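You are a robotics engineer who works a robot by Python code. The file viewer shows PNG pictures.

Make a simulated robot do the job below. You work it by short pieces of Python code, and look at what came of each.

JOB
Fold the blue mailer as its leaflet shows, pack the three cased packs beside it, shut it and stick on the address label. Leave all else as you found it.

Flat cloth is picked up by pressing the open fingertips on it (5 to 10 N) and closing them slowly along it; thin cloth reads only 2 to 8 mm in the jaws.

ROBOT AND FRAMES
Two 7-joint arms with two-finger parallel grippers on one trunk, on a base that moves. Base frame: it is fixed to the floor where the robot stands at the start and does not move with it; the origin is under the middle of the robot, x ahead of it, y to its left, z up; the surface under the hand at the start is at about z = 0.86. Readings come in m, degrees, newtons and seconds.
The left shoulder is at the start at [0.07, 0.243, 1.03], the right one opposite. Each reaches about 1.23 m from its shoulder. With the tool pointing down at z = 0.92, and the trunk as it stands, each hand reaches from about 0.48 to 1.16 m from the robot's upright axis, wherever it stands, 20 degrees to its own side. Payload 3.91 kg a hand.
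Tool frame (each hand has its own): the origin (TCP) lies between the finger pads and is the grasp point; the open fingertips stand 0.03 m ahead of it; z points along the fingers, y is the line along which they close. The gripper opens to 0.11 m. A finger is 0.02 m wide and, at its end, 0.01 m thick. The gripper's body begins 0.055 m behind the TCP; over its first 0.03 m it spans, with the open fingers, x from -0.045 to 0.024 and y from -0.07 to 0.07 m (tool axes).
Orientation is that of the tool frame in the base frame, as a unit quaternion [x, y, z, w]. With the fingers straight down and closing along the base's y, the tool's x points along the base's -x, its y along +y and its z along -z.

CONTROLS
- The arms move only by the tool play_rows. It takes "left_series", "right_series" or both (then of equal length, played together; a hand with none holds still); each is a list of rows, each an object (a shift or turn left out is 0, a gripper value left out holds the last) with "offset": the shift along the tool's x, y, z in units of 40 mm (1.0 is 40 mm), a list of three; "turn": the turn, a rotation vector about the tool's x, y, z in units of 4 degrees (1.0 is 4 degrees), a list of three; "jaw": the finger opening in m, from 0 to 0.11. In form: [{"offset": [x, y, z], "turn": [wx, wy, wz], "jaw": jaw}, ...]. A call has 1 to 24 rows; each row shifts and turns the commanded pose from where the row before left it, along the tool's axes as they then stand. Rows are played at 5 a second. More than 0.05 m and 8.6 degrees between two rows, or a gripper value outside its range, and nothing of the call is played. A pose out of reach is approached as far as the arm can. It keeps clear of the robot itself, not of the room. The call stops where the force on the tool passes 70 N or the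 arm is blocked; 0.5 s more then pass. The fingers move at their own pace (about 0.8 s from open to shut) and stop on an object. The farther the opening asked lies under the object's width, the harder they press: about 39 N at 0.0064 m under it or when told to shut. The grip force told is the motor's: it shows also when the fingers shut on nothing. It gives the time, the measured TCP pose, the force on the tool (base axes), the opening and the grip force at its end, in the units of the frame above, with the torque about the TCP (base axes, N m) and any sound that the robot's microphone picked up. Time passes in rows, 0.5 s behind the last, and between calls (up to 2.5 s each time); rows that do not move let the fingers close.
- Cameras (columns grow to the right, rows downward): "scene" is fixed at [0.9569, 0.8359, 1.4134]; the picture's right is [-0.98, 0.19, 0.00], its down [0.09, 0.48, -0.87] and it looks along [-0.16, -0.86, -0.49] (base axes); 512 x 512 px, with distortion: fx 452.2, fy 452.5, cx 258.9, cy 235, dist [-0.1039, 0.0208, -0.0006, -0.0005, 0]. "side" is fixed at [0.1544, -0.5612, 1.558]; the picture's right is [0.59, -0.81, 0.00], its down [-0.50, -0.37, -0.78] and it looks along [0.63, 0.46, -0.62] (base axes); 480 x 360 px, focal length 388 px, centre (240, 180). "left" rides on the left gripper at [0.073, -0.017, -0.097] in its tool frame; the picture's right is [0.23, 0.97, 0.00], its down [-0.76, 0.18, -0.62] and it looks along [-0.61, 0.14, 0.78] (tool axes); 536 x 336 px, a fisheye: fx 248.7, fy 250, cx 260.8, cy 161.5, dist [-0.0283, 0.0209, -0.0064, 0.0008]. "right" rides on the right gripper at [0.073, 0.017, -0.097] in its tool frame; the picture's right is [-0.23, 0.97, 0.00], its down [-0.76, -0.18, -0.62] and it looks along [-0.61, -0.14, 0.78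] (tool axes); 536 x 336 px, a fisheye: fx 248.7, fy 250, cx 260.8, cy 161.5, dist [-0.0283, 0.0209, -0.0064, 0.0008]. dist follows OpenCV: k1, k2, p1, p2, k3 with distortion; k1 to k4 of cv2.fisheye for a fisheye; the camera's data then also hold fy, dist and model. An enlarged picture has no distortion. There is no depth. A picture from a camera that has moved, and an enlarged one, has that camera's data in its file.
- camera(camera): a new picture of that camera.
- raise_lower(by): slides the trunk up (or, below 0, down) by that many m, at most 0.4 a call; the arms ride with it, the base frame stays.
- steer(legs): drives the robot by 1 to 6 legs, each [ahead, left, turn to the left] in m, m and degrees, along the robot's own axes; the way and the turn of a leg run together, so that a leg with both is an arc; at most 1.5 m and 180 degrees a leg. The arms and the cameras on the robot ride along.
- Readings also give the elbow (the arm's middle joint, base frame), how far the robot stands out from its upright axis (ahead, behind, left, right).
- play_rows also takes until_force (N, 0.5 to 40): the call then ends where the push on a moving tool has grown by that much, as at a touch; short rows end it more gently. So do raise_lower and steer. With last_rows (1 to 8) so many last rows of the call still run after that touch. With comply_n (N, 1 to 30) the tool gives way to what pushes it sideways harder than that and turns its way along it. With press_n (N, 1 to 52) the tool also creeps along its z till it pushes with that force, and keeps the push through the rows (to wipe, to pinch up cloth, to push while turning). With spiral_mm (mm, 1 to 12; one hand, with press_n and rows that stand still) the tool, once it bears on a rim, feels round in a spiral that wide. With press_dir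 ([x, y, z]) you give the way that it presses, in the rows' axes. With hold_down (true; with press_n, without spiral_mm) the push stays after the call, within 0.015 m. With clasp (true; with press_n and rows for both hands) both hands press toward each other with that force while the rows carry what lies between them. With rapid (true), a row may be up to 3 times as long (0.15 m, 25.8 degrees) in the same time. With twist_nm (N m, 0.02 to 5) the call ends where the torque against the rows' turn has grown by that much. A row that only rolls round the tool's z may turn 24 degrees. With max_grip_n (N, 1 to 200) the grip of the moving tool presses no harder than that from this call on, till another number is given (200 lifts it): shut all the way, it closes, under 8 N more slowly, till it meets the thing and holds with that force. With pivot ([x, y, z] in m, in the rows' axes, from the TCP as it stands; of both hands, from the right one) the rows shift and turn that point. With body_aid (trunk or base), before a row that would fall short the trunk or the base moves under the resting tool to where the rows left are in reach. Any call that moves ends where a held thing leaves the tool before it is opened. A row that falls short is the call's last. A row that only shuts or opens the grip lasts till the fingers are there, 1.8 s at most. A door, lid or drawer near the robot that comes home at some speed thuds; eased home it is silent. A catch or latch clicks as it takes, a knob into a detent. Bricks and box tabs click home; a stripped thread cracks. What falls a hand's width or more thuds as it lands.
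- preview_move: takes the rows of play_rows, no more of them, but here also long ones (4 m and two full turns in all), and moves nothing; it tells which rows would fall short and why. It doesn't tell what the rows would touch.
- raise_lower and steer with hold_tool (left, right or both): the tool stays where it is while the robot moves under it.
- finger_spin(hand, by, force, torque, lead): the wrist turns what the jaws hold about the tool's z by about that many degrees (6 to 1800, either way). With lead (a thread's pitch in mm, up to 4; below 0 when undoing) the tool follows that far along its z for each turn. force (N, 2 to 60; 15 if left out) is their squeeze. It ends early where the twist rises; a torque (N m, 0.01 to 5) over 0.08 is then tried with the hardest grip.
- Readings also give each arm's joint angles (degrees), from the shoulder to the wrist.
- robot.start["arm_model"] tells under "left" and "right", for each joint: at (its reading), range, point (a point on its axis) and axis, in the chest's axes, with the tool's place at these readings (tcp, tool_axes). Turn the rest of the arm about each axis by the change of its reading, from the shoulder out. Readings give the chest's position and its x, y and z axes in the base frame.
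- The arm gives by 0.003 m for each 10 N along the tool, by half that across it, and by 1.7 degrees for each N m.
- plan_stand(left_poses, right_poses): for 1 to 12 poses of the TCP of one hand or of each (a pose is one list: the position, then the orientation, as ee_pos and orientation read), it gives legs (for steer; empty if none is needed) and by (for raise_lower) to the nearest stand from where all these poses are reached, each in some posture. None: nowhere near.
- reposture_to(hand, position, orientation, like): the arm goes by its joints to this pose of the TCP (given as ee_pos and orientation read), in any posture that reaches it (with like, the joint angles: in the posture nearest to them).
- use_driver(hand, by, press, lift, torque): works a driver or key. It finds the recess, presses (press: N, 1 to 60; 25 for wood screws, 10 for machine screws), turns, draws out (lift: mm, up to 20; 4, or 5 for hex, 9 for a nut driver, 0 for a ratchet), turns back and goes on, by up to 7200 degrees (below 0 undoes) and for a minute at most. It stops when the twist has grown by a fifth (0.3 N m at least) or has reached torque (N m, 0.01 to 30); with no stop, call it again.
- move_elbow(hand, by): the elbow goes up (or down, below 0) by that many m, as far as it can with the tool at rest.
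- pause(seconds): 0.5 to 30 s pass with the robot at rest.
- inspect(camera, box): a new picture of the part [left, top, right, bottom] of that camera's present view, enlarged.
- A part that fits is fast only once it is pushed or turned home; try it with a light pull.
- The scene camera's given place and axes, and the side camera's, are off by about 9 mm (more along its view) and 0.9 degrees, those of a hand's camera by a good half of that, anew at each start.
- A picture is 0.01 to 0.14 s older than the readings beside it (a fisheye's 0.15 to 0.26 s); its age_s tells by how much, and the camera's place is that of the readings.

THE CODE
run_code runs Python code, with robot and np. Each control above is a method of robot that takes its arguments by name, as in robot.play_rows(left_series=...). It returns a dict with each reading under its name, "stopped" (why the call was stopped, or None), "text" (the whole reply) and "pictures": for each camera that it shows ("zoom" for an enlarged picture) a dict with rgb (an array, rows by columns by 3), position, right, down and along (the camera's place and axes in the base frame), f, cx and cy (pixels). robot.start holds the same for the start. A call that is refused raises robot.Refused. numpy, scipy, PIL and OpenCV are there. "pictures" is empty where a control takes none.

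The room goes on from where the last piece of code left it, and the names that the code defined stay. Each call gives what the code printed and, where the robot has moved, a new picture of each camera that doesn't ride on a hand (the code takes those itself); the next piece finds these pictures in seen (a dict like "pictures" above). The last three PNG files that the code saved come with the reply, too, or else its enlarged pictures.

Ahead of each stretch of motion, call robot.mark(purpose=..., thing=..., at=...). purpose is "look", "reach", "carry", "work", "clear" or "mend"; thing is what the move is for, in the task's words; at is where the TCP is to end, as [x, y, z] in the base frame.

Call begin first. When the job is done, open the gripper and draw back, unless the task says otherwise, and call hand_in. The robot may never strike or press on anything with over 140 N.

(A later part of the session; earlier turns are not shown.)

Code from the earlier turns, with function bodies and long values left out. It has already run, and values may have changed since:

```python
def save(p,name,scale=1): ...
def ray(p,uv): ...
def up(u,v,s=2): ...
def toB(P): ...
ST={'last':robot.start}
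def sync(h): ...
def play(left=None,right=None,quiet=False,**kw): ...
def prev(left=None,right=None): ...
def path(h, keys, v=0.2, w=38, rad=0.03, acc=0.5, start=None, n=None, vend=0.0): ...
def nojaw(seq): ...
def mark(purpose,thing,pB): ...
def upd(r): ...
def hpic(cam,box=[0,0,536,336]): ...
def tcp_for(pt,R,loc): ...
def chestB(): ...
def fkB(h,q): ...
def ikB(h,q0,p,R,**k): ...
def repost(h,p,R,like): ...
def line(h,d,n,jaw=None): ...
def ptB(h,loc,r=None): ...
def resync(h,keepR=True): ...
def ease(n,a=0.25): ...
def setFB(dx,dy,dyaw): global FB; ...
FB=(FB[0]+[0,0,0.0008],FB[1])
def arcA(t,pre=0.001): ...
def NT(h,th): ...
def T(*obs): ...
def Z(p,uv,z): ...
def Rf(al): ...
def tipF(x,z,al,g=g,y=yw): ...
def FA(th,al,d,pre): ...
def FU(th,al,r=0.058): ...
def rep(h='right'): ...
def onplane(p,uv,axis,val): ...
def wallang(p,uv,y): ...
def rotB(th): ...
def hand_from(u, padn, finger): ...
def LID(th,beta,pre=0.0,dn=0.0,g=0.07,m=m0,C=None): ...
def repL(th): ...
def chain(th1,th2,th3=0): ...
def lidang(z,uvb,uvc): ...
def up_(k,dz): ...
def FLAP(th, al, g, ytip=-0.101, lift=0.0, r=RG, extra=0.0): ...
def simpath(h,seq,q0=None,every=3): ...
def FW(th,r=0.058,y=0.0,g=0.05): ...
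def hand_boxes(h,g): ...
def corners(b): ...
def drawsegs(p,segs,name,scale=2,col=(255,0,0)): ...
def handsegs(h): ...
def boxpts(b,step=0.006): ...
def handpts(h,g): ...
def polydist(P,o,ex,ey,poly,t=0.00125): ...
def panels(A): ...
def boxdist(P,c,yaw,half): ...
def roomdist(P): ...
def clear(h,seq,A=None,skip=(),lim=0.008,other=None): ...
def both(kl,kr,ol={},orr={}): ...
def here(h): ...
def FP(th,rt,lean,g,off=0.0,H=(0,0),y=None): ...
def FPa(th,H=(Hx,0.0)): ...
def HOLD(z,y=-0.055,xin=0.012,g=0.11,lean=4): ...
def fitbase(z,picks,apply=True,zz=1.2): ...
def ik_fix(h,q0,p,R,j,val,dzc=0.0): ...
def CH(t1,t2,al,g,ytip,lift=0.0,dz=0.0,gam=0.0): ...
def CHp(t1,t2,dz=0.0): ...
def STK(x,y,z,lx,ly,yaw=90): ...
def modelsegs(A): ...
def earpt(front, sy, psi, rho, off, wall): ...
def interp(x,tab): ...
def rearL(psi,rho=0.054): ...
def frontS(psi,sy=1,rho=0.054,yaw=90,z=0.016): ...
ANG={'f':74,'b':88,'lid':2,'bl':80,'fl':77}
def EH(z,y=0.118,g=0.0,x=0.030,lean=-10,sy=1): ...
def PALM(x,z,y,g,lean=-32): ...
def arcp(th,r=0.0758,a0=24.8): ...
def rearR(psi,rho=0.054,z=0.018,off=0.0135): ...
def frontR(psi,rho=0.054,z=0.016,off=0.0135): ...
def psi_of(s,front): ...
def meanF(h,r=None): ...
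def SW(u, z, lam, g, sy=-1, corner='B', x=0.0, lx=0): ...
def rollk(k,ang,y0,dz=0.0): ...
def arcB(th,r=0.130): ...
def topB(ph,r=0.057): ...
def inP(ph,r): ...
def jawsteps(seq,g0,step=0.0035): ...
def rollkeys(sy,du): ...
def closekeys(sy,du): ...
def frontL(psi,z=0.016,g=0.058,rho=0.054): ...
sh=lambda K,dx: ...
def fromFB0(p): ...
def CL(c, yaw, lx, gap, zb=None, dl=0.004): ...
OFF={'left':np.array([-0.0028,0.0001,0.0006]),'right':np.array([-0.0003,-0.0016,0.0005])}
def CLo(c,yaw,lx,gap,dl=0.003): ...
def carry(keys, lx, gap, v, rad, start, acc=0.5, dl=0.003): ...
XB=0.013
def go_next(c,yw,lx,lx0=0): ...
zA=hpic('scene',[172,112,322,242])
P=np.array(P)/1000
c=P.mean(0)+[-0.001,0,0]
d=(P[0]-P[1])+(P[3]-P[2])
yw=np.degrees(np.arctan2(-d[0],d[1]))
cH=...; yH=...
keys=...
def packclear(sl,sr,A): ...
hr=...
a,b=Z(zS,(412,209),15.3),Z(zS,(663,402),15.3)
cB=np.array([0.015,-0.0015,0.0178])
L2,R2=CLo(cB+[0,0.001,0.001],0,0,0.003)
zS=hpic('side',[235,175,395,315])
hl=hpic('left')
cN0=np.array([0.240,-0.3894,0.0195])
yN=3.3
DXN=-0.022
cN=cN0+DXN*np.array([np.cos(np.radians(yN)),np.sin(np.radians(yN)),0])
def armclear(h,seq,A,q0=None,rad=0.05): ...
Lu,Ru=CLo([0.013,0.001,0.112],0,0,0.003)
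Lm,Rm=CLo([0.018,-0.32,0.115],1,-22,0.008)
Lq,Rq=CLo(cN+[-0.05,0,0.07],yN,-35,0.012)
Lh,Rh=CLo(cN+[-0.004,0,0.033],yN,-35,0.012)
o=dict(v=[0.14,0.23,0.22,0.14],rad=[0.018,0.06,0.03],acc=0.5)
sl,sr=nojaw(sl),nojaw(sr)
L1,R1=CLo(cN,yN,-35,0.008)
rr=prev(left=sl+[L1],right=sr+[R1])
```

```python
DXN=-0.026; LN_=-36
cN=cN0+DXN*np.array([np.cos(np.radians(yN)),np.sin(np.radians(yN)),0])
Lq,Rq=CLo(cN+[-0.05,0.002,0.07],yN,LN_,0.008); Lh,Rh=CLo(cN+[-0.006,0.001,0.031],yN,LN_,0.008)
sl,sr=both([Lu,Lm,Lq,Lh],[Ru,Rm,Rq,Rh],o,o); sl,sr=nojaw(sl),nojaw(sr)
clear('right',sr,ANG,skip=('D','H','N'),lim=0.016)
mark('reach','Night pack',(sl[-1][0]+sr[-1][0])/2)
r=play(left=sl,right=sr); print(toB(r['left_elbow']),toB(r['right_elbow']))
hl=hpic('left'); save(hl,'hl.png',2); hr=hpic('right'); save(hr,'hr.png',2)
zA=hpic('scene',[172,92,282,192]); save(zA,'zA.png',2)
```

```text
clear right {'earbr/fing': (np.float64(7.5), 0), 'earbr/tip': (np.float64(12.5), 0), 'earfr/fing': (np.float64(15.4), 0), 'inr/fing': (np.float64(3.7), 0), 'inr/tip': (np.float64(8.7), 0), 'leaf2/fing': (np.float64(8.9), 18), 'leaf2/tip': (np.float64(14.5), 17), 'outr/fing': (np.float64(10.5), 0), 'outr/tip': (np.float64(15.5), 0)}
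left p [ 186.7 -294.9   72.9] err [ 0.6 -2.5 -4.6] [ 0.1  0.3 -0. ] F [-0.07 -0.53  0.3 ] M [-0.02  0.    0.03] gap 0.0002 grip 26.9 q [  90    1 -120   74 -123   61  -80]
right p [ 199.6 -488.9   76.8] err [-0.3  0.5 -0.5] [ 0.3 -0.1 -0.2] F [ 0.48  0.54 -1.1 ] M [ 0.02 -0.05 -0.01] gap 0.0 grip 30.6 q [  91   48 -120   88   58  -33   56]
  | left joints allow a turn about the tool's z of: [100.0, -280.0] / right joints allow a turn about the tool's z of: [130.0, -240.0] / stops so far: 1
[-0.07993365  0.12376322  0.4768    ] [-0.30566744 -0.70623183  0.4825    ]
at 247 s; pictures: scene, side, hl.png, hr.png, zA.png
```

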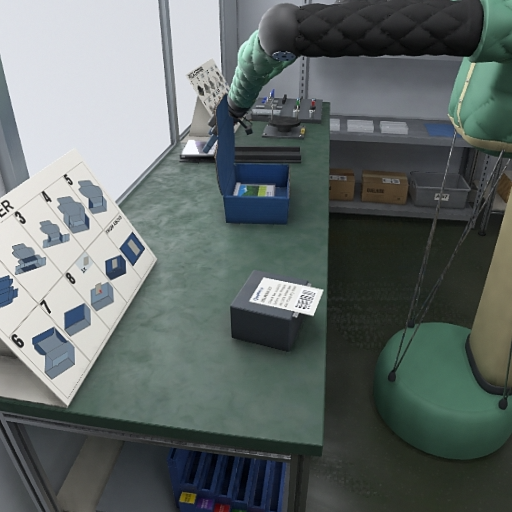

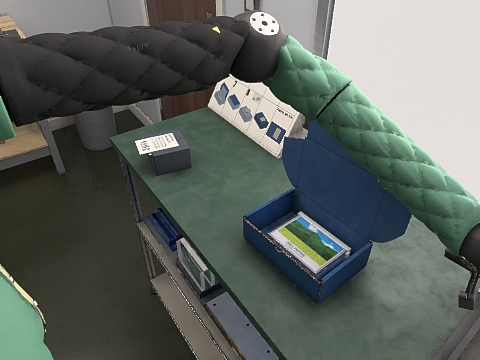

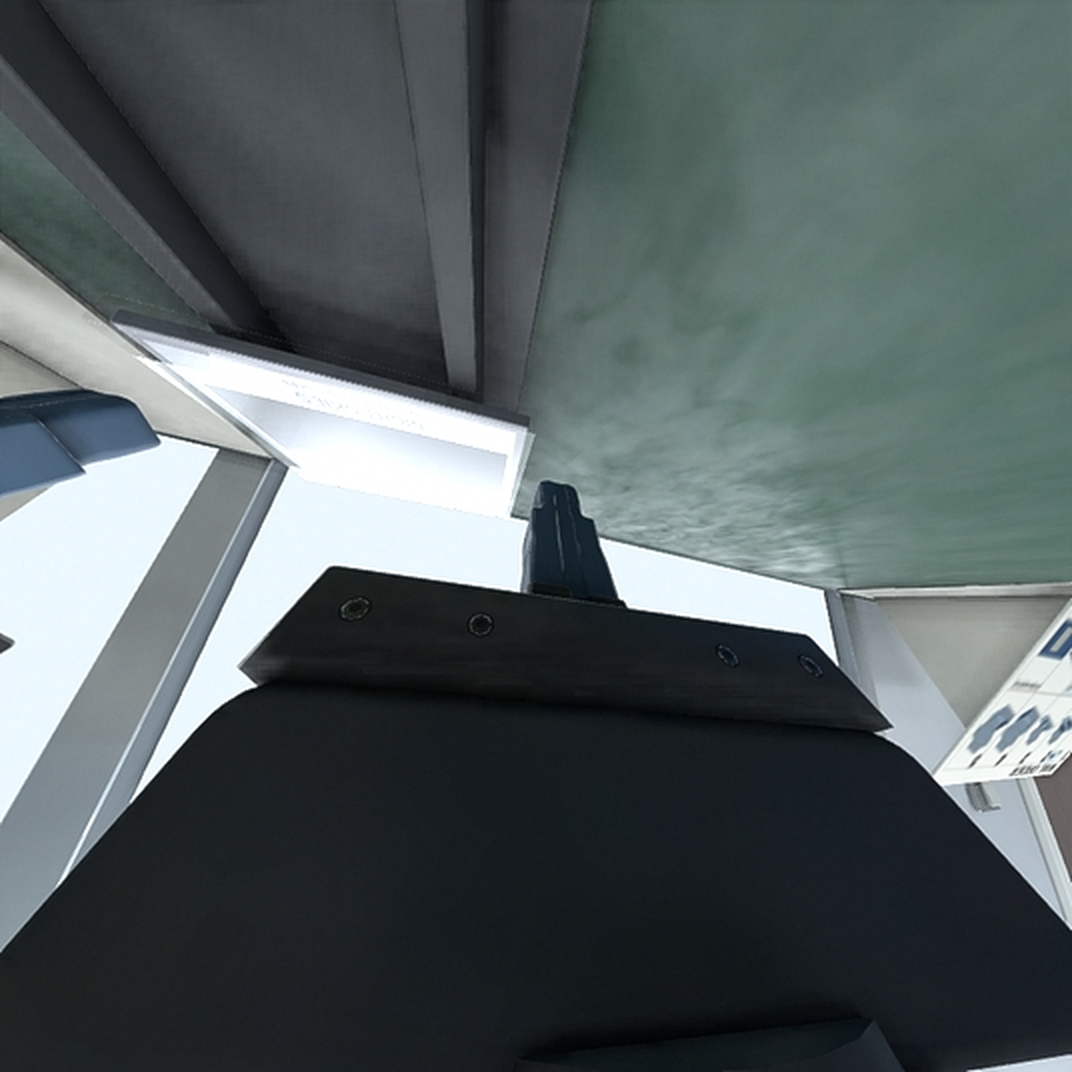

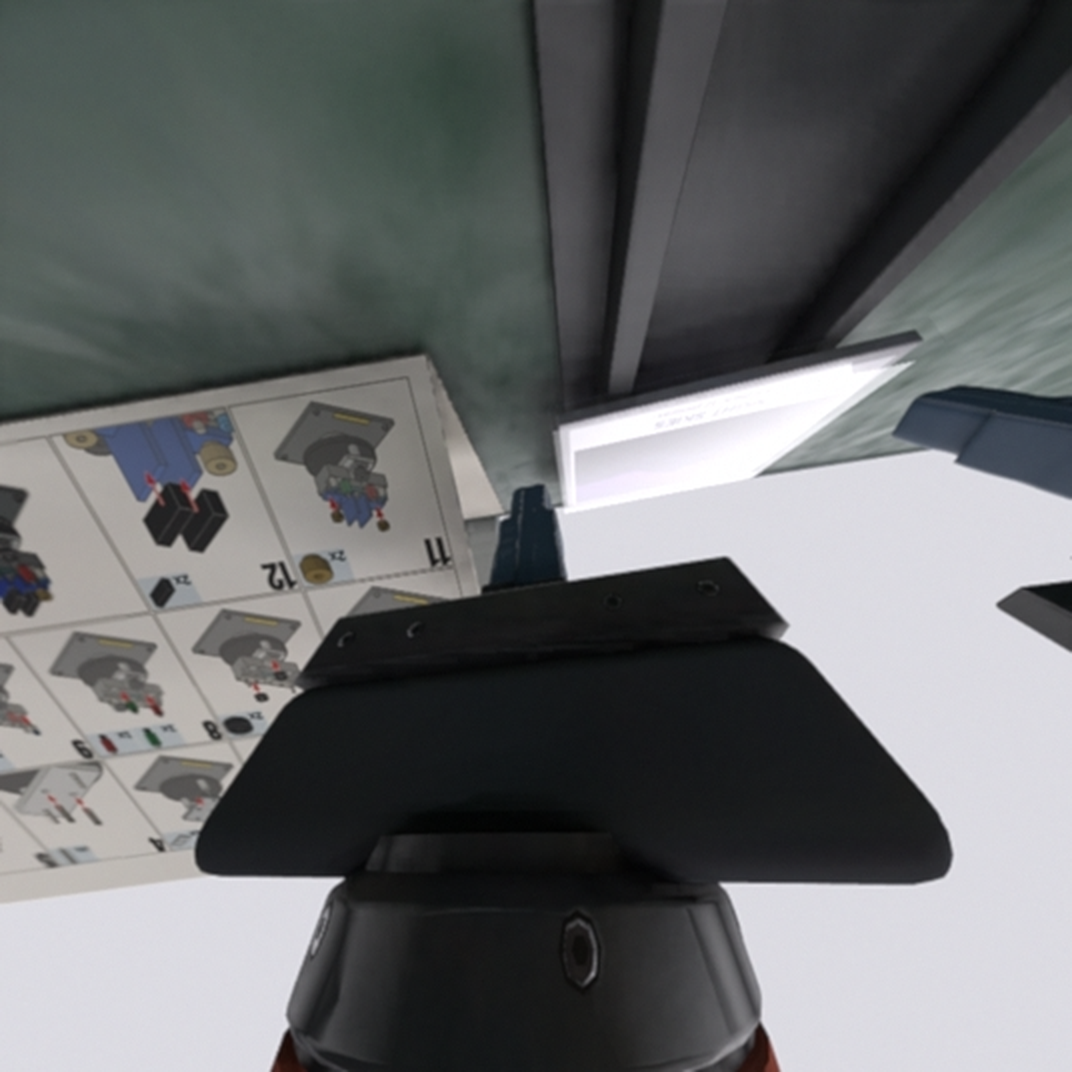

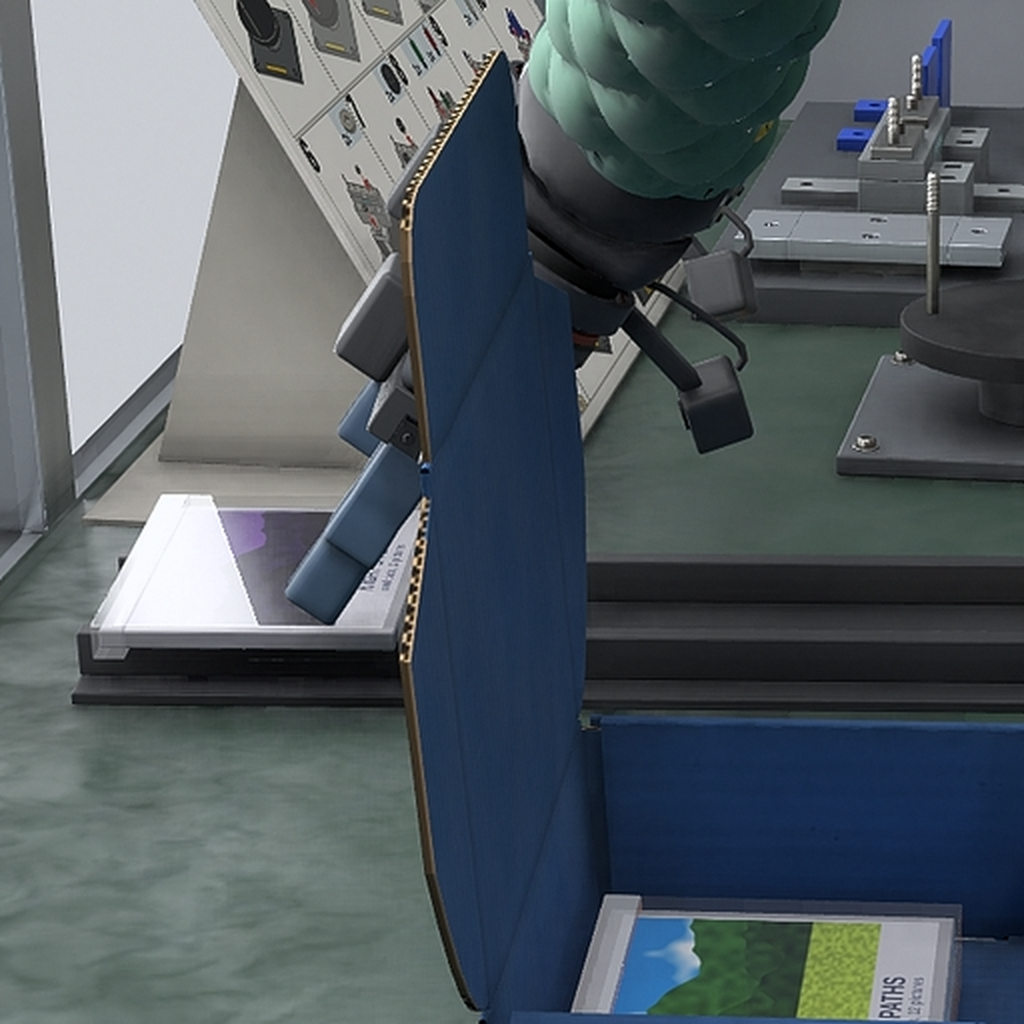

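```python
print('near +y',Z(hl,(535,434),32.5),T((hl,(528,426)),(hr,(921,341))))
print('near -y',Z(hr,(555,432),32.5),T((hl,(110,321)),(hr,(559,426))))
print('far -y',T((hr,(565,512)),(zA,(159,495))),'far +y',T((hl,(511,515)),(zA,(92,627))))
print('leaflet corner',Z(hr,(427,355),3),[np.round(onplane(hr,(478,590),0,x)*1000) for x in (0.195,0.2,0.205)])
for uv in ((440,410),(460,505),(478,590)):
    o_,d_=ray(hr,up(*uv)); o_=toB(o_); d_=d_@FB[1]; t=(0.1535+0.555*o_[2]-o_[0])/(d_[0]-0.555*d_[2]); print(np.round((o_+t*d_)*1000))
```

```text
near +y [ 182.1 -313.1   32.5] (array([ 179.3, -317.1,   32.1]), array([0.4, 0.4]))
near -y [ 188.7 -470.8   32.5] (array([ 186.4, -468.5,   31.1]), array([0.2, 0.2]))
far -y (array([ 298.8, -467.7,   33.7]), array([1.1, 1.1])) far +y (array([ 291.4, -308.5,   32.4]), array([0.2, 0.2]))
leaflet corner [ 159.3 -521.     3. ] [array([ 195., -519.,  103.]), array([ 200., -521.,  103.]), array([ 205., -522.,  102.])]
[ 168. -520.   25.]
[ 188. -522.   62.]
[ 210. -524.  102.]
at 247 s; pictures: none, as the robot has not moved
```

```python
cN0=np.array([0.2402,-0.390,0.0195]); yN=2.6; DXN=-0.023
cN=cN0+DXN*np.array([np.cos(np.radians(yN)),np.sin(np.radians(yN)),0])
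OFF['left']=np.array([-0.001,0.0022,0.005]); OFF['right']=np.array([0.0003,-0.0005,0.0005])
L1,R1=CLo(cN,yN,LN_,0.007); L2,R2=CLo(cN,yN,LN_,0.0); L3,R3=CLo(cN,yN,LN_,-0.0068)
o2=dict(v=[0.07,0.03,0.015],rad=[0.005,0],acc=0.3)
sl,sr=both([L1,L2,L3],[R1,R2,R3],o2,o2); sl=nojaw(sl+sl[-1:]*2); sr=nojaw(sr+sr[-1:]*2)
clear('right',sr,ANG,skip=('D','H','N','rack'),lim=0.012)
r=play(left=sl,right=sr); fl,fr=meanF('left'),meanF('right'); print(fl,fr, np.round(ptB('left',[0,-0.01,0.03])*1000,1),np.round(ptB('right',[0,0.01,0.03])*1000,1))
z0=hpic('scene',[175,130,225,170]); save(z0,'z0.png',1)
if 9<fl[1]<22 and 9<-fr[1]<22:
    sl,sr=carry([(cN+[-0.004,0,0.018],yN)],LN_,-0.0068,0.05,0.01,(cN,yN),acc=0.3)
    mark('carry','Night pack',[-0.02,0,0.055])
    r=play(left=sl+sl[-1:]*2,right=sr+sr[-1:]*2); print(meanF('left'),meanF('right'), np.round(ptB('left',[0,-0.01,0.03])*1000,1),np.round(ptB('right',[0,0.01,0.03])*1000,1))
z1=hpic('scene',[175,130,225,170]); save(z1,'z1.png',1)
hr=hpic('right'); save(hr,'hr.png',2)
```

```text
clear right {'leaf2/brk': (np.float64(9.9), 2), 'leaf2/fing': (np.float64(8.6), 2), 'leaf2/rail': (np.float64(7.0), 3)}
left p [ 199.4 -303.7   46.4] err [ 1.7  3.2 -3.5] [0.5 0.4 0.6] F [-0.9 13.4  1.4] M [0.18 0.05 0.1 ] gap 0.0002 grip 27.6 q [  87   -1 -121   69 -123   59  -82]
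right p [ 205.6 -479.1   45.3] err [-0.9 -4.3 -0.1] [-0.2 -0.1 -0.4] F [  0.25 -13.68   2.2 ] M [-0.2   0.01 -0.18] gap 0.0 grip 29.9 q [  88   46 -119   86   54  -33   59]
  | left joints allow a turn about the tool's z of: [90.0, -280.0] / right joints allow a turn about the tool's z of: [130.0, -250.0] / stops so far: 1
[-0.79 12.76  1.1 ] [  0.15 -13.44   2.65] [ 217.4 -312.5   21.9] [ 222.9 -468.5   21. ]
left p [ 195.9 -304.4   64.2] err [ 2.2  2.5 -3.7] [0.6 0.5 0.3] F [-0.91 11.85 -0.9 ] M [0.19 0.04 0.1 ] gap 0.0002 grip 27.3 q [  89    0 -120   71 -122   60  -82]
right p [ 200.7 -478.8   61.6] err [-1.8 -4.  -1.8] [-0.3 -0.  -0.6] F [  0.33 -12.42  -1.  ] M [-0.19  0.06 -0.15] gap 0.0 grip 30.2 q [  90   47 -120   88   55  -34   59]
  | left joints allow a turn about the tool's z of: [90.0, -280.0] / right joints allow a turn about the tool's z of: [130.0, -250.0] / stops so far: 1
[-1.29 12.3  -0.69] [  1.21 -12.36  -0.84] [ 213.8 -313.3   39.7] [ 218.  -468.3   37.3]
at 251 s; pictures: scene, side, z0.png, z1.png, hr.png
```

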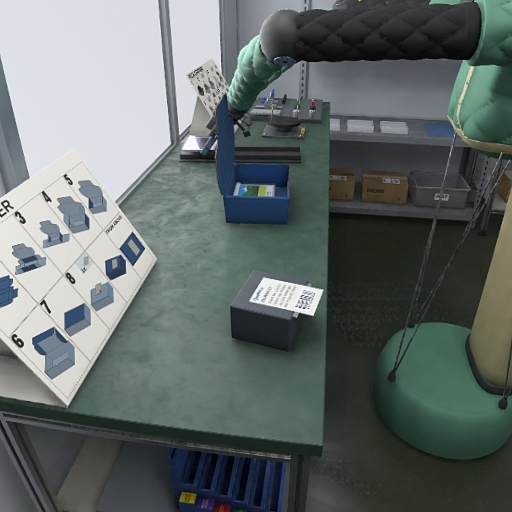

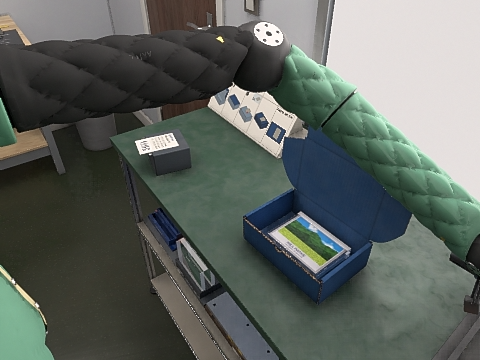

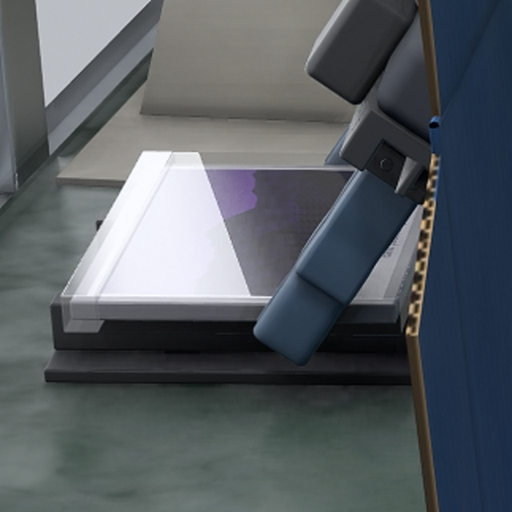

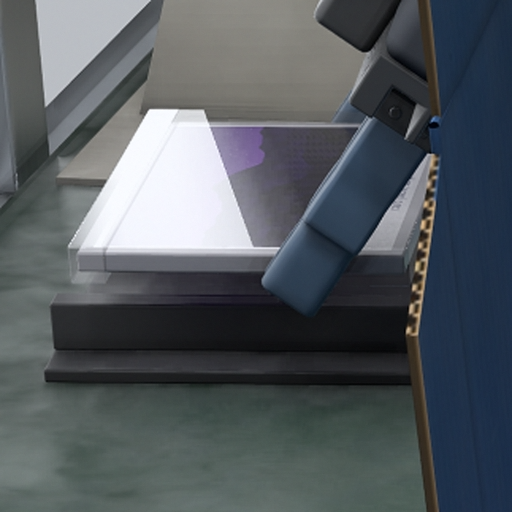

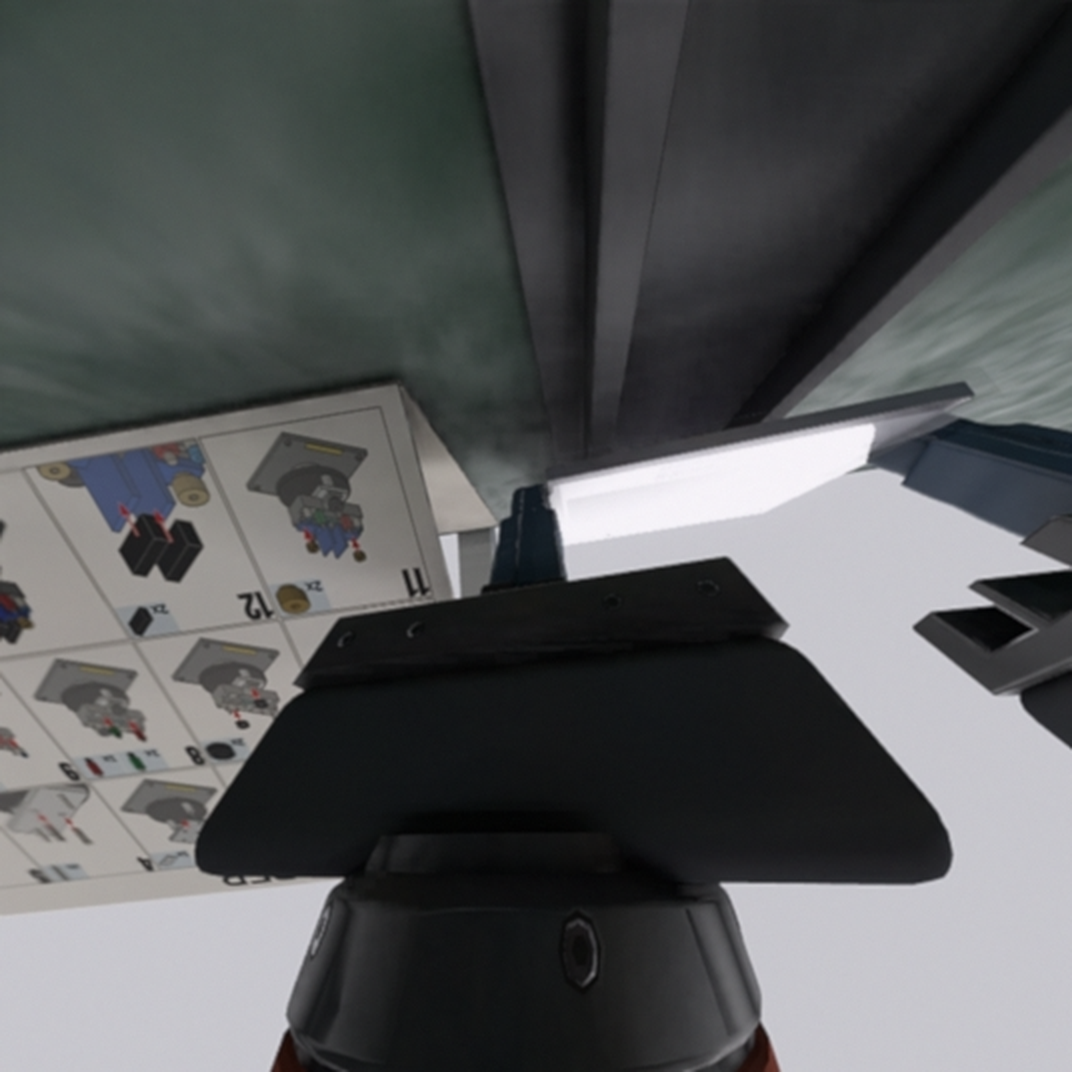

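```python
OFF['left']=np.array([-0.0014,0.0013,0.0038]); OFF['right']=np.array([0.0006,-0.0005,0.001])
keys=[([0.13,-0.388,0.085],2.0),([-0.016,-0.365,0.114],0.5),([-0.013,-0.14,0.114],0),([-0.008,-0.001,0.112],0),([-0.008,-0.001,0.043],0)]
sl,sr=carry(keys,LN_,-0.0068,[0.15,0.19,0.2,0.18,0.09],[0.04,0.06,0.06,0.018],(cN+[-0.004,0,0.018],yN),acc=0.7)
print(len(sl)); clear('left',sl,ANG,skip=('D','H','N'),lim=0.015); clear('right',sr,ANG,skip=('D','H','N'),lim=0.015)
sh_=lambda s:[(p+[0.023-0.002,0,-0.004],R,j) for p,R,j in s]
packclear(sh_(sl),sh_(sr),ANG); armclear('left',sl,ANG); armclear('right',sr,ANG)
rr=prev(left=sl,right=sr)
if 'every row' in rr['text']:
    r=play(left=sl+sl[-1:]*2,right=sr+sr[-1:]*2); print(meanF('left'),meanF('right'), np.round(ptB('left',[0,-0.01,0.03])*1000,1),np.round(ptB('right',[0,0.01,0.03])*1000,1))
    hl=hpic('left'); save(hl,'hl.png',2); zA=hpic('scene',[215,150,305,230]); save(zA,'zA.png',2)
    zS=hpic('side',[235,175,395,315]); save(zS,'zS.png',2)
```

```text
24
clear left {'inl/fing': (np.float64(15.0), 23)}
clear right {'inr/fing': (np.float64(13.7), 23), 'rack/tip': (np.float64(14.5), 0)}
pack clear 8.5 ('b', array([15., -1., 43.]))
arm left 56 ('dustr', 0, array([-0.08,  0.1 ,  0.46]), array([  89.,   -1., -120.,   71., -122.,   60.,  -82.]))
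arm right 107 ('f', 23, array([-0.18, -0.55,  0.41]), array([  83.,   26., -113.,  115.,   34.,  -73.,  102.]))
preview: every row is in reach
left p [-20.8  87.5  71.5] err [ 3.4  4.5 -0.7] [0.5 0.5 0.5] F [-0.28 16.56 -0.7 ] M [ 0.29 -0.07  0.16] gap 0.0002 grip 27.0 q [  91   46 -125  124 -150   68  -74]
right p [-23.  -86.9  67.7] err [-0.8 -2.7 -1.7] [-0.6  0.3 -0.7] F [  0.41 -17.87  -1.1 ] M [-0.25  0.11 -0.18] gap 0.0 grip 30.0 q [  82   27 -113  116   34  -74  102]
  | left joints allow a turn about the tool's z of: [110.0, -290.0] / right joints allow a turn about the tool's z of: [150.0, -300.0] / stops so far: 1
[-0.28 17.76  0.15] [  0.08 -17.56  -0.92] [-3.3 77.9 47. ] [ -5.4 -77.4  43.2]
at 257 s; pictures: scene, side, hl.png, zA.png, zS.png
```

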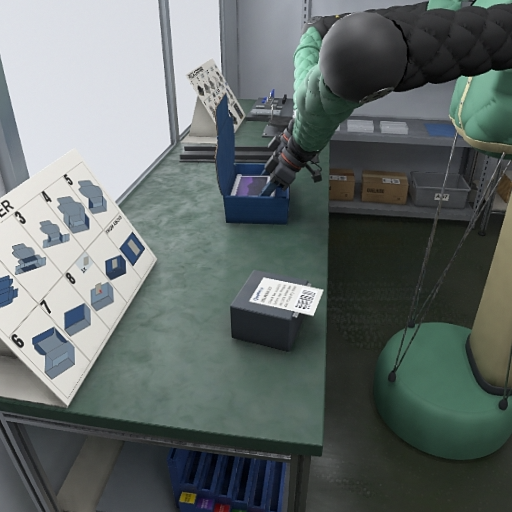

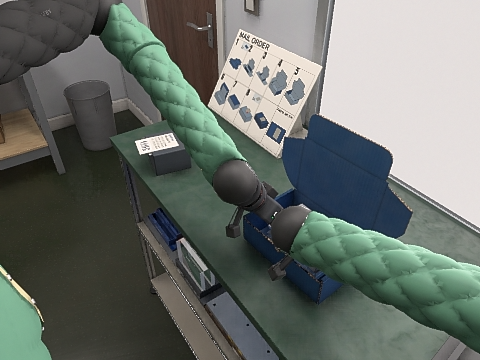

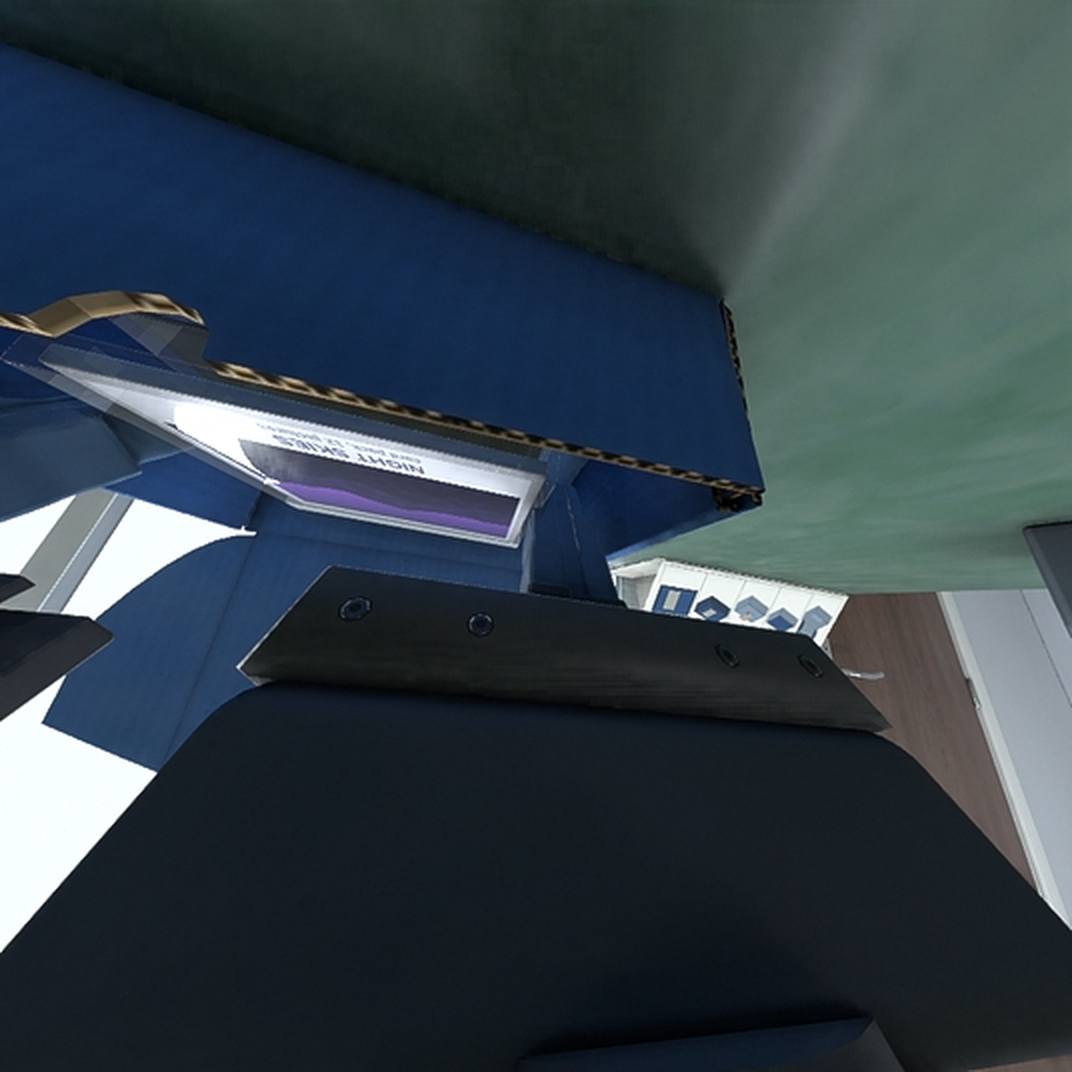

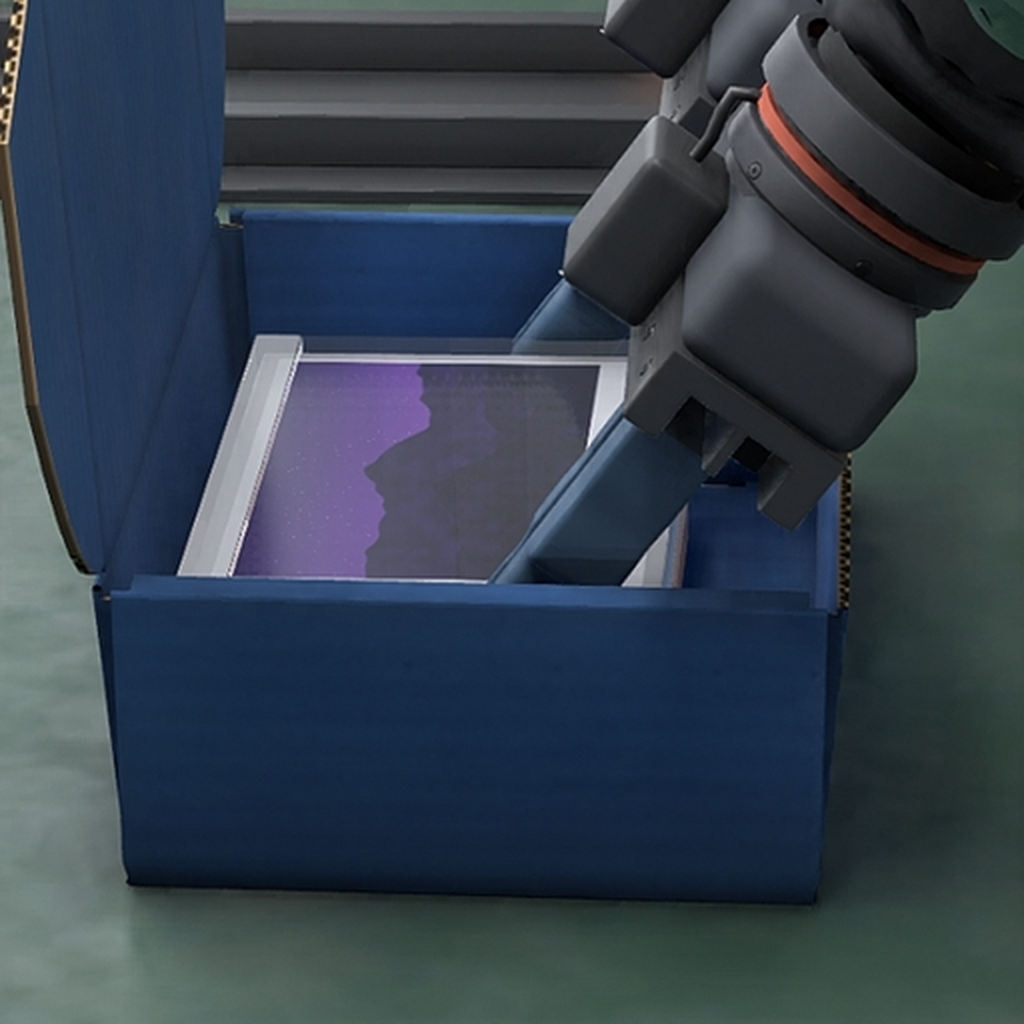

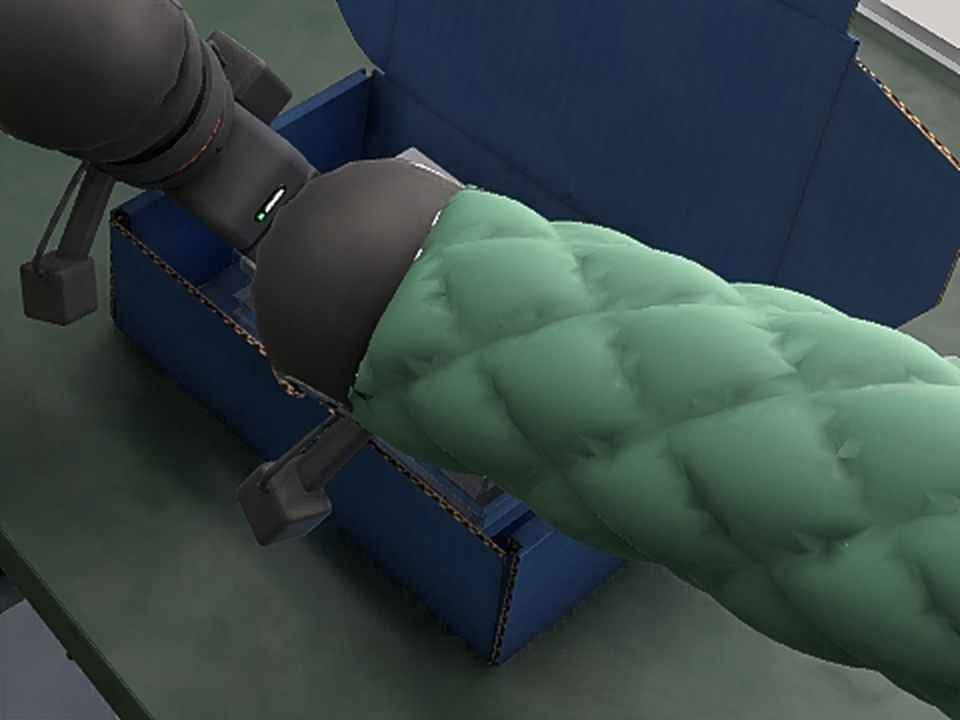

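```python
OFF['left']=np.array([-0.0025,0.0013,0.0010])
cB=np.array([-0.0075,-0.001,0.0325])
L1,R1=CLo(cB,0,LN_,-0.0058); L2,R2=CLo(cB+[0,0,0.0005],0,LN_,0.002)
o=dict(v=[0.025,0.02],rad=0,acc=0.3)
sl,sr=both([L1,L2],[R1,R2],o,o)
r=play(left=nojaw(sl),right=nojaw(sr)); print(np.round(ptB('left',[0,-0.01,0.03])*1000,1),np.round(ptB('right',[0,0.01,0.03])*1000,1))
zA=hpic('scene',[185,85,325,230]); save(zA,'zA.png',2)
zS=hpic('side',[235,105,435,275]); save(zS,'zS.png',2)
hr=hpic('right'); save(hr,'hr.png',2); hl=hpic('left')
```

```text
left p [-22.9  92.8  59.2] err [ 1.9  1.  -0.2] [-0.3  0.6 -0.1] F [-0.26 -1.    1.6 ] M [-0.03 -0.03  0.  ] gap 0.0002 grip 27.5 q [  90   46 -125  124 -151   66  -74]
right p [-22.7 -91.9  59.4] err [-1.   1.1  0. ] [ 0.1  0.1 -0.1] F [-0.19 -0.05  0.  ] M [0.01 0.03 0.01] gap 0.0 grip 30.0 q [  82   28 -114  116   32  -73  102]
  | left joints allow a turn about the tool's z of: [110.0, -290.0] / right joints allow a turn about the tool's z of: [150.0, -300.0] / stops so far: 1
[-5.6 82.7 34.8] [ -5.1 -81.9  35.1]
at 259 s; pictures: scene, side, zA.png, zS.png, hr.png
```

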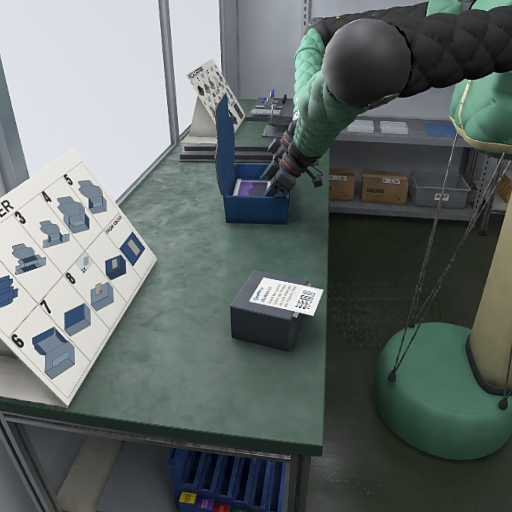

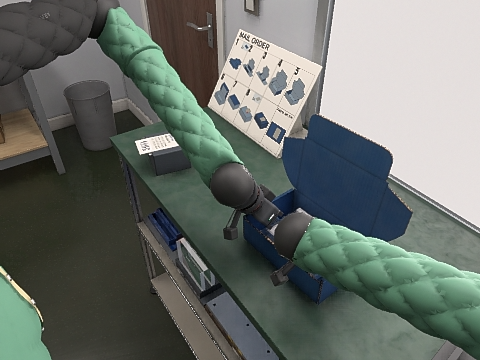

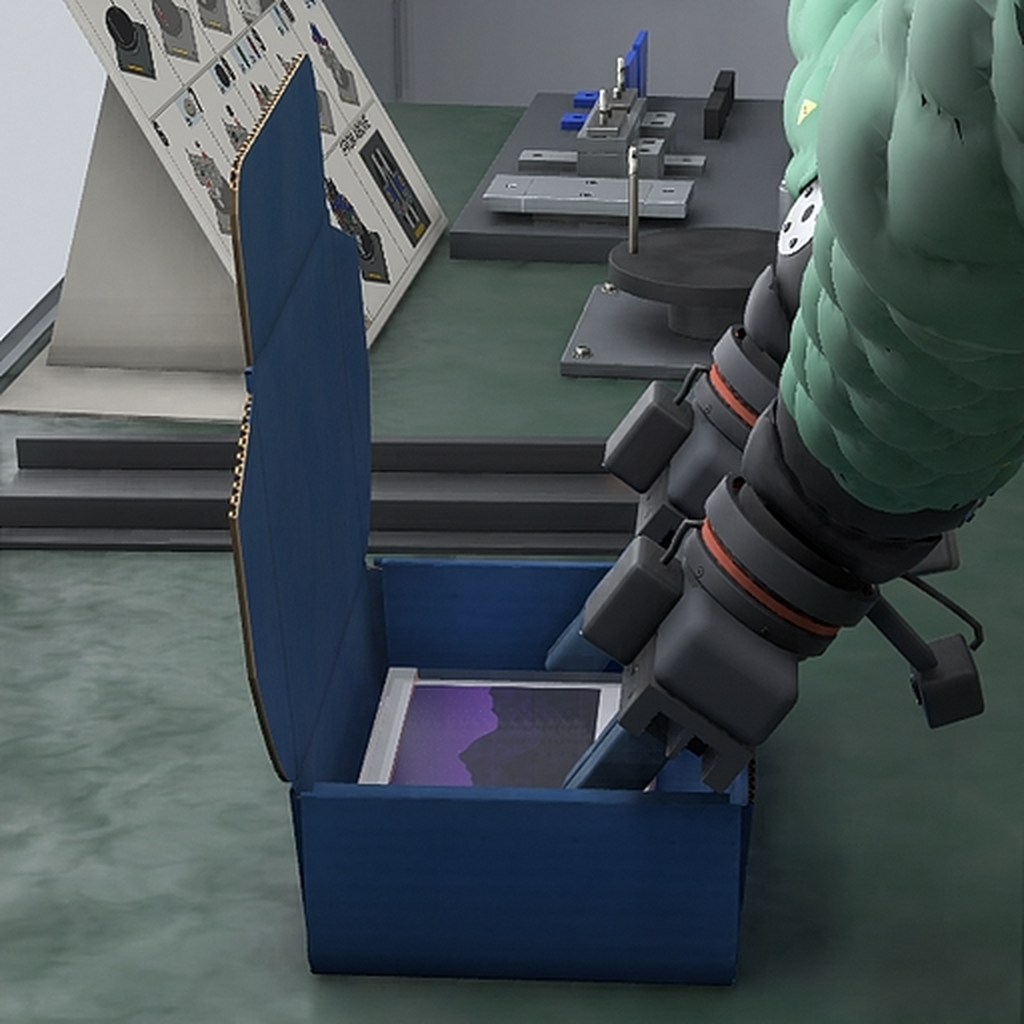

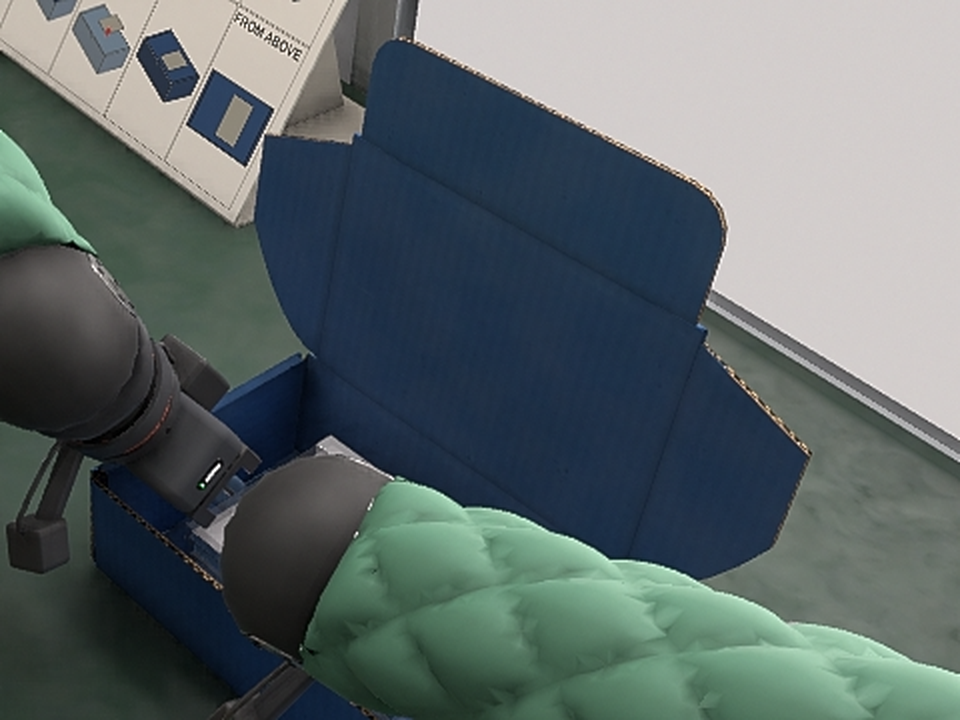

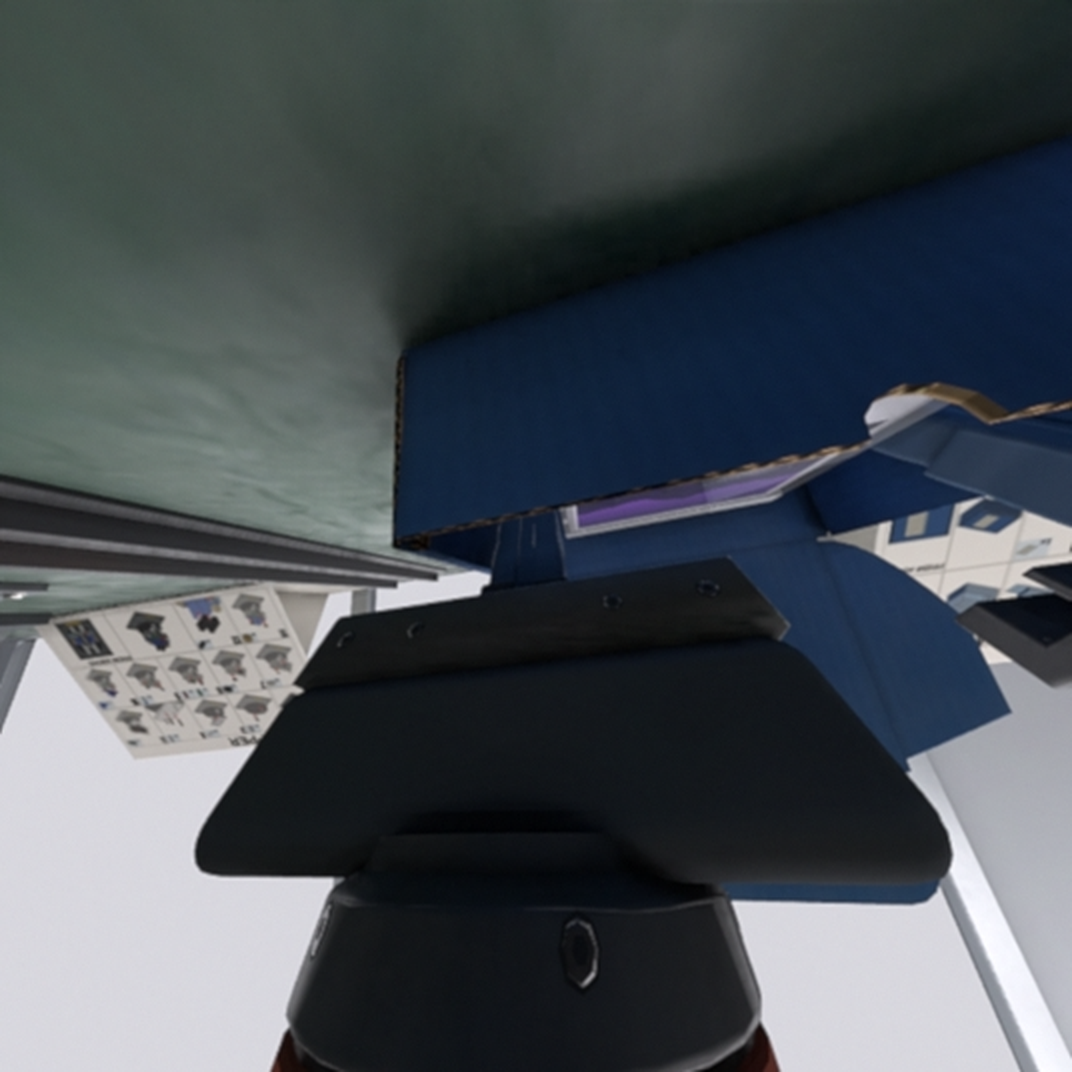

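```python
print('L flap tip',T((zA,(233,517)),(zS,(266,137)),(hr,(1010,713))))
print('L lid corner',T((zA,(249,371)),(zS,(354,135))))
print('R flap tip',T((zA,(356,238)),(zS,(810,453))))
print('R lid corner',T((zA,(333,225)),(zS,(705,329))))
print('L hinge',T((zA,(291,786)),(zS,(313,357))))
print('tuck top',T((zA,(238,163)),(zS,(400,39))),T((zA,(305,54)),(zS,(700,185))))
ANG.update(b=85,lid=-2)
drawsegs(zS,modelsegs(ANG),'o1.png'); drawsegs(zA,modelsegs(ANG),'o2.png')
```

```text
L flap tip (array([ 91.2, 172.1, 197.9]), array([0.6, 2.4, 2.3]))
L lid corner (array([ 93.2, 111.7, 227.9]), array([0.8, 0.8]))
R flap tip (array([  91.1, -171.4,  198.7]), array([0.5, 0.5]))
R lid corner (array([  94. , -105.8,  224.1]), array([3.6, 3.6]))
L hinge (array([ 84.7, 116. ,  73.1]), array([0.5, 0.5]))
tuck top (array([ 96.6,  91.7, 293.8]), array([1., 1.])) (array([ 97.7, -84.2, 293.9]), array([0.5, 0.5]))
at 259 s; pictures: o1.png, o2.png
```

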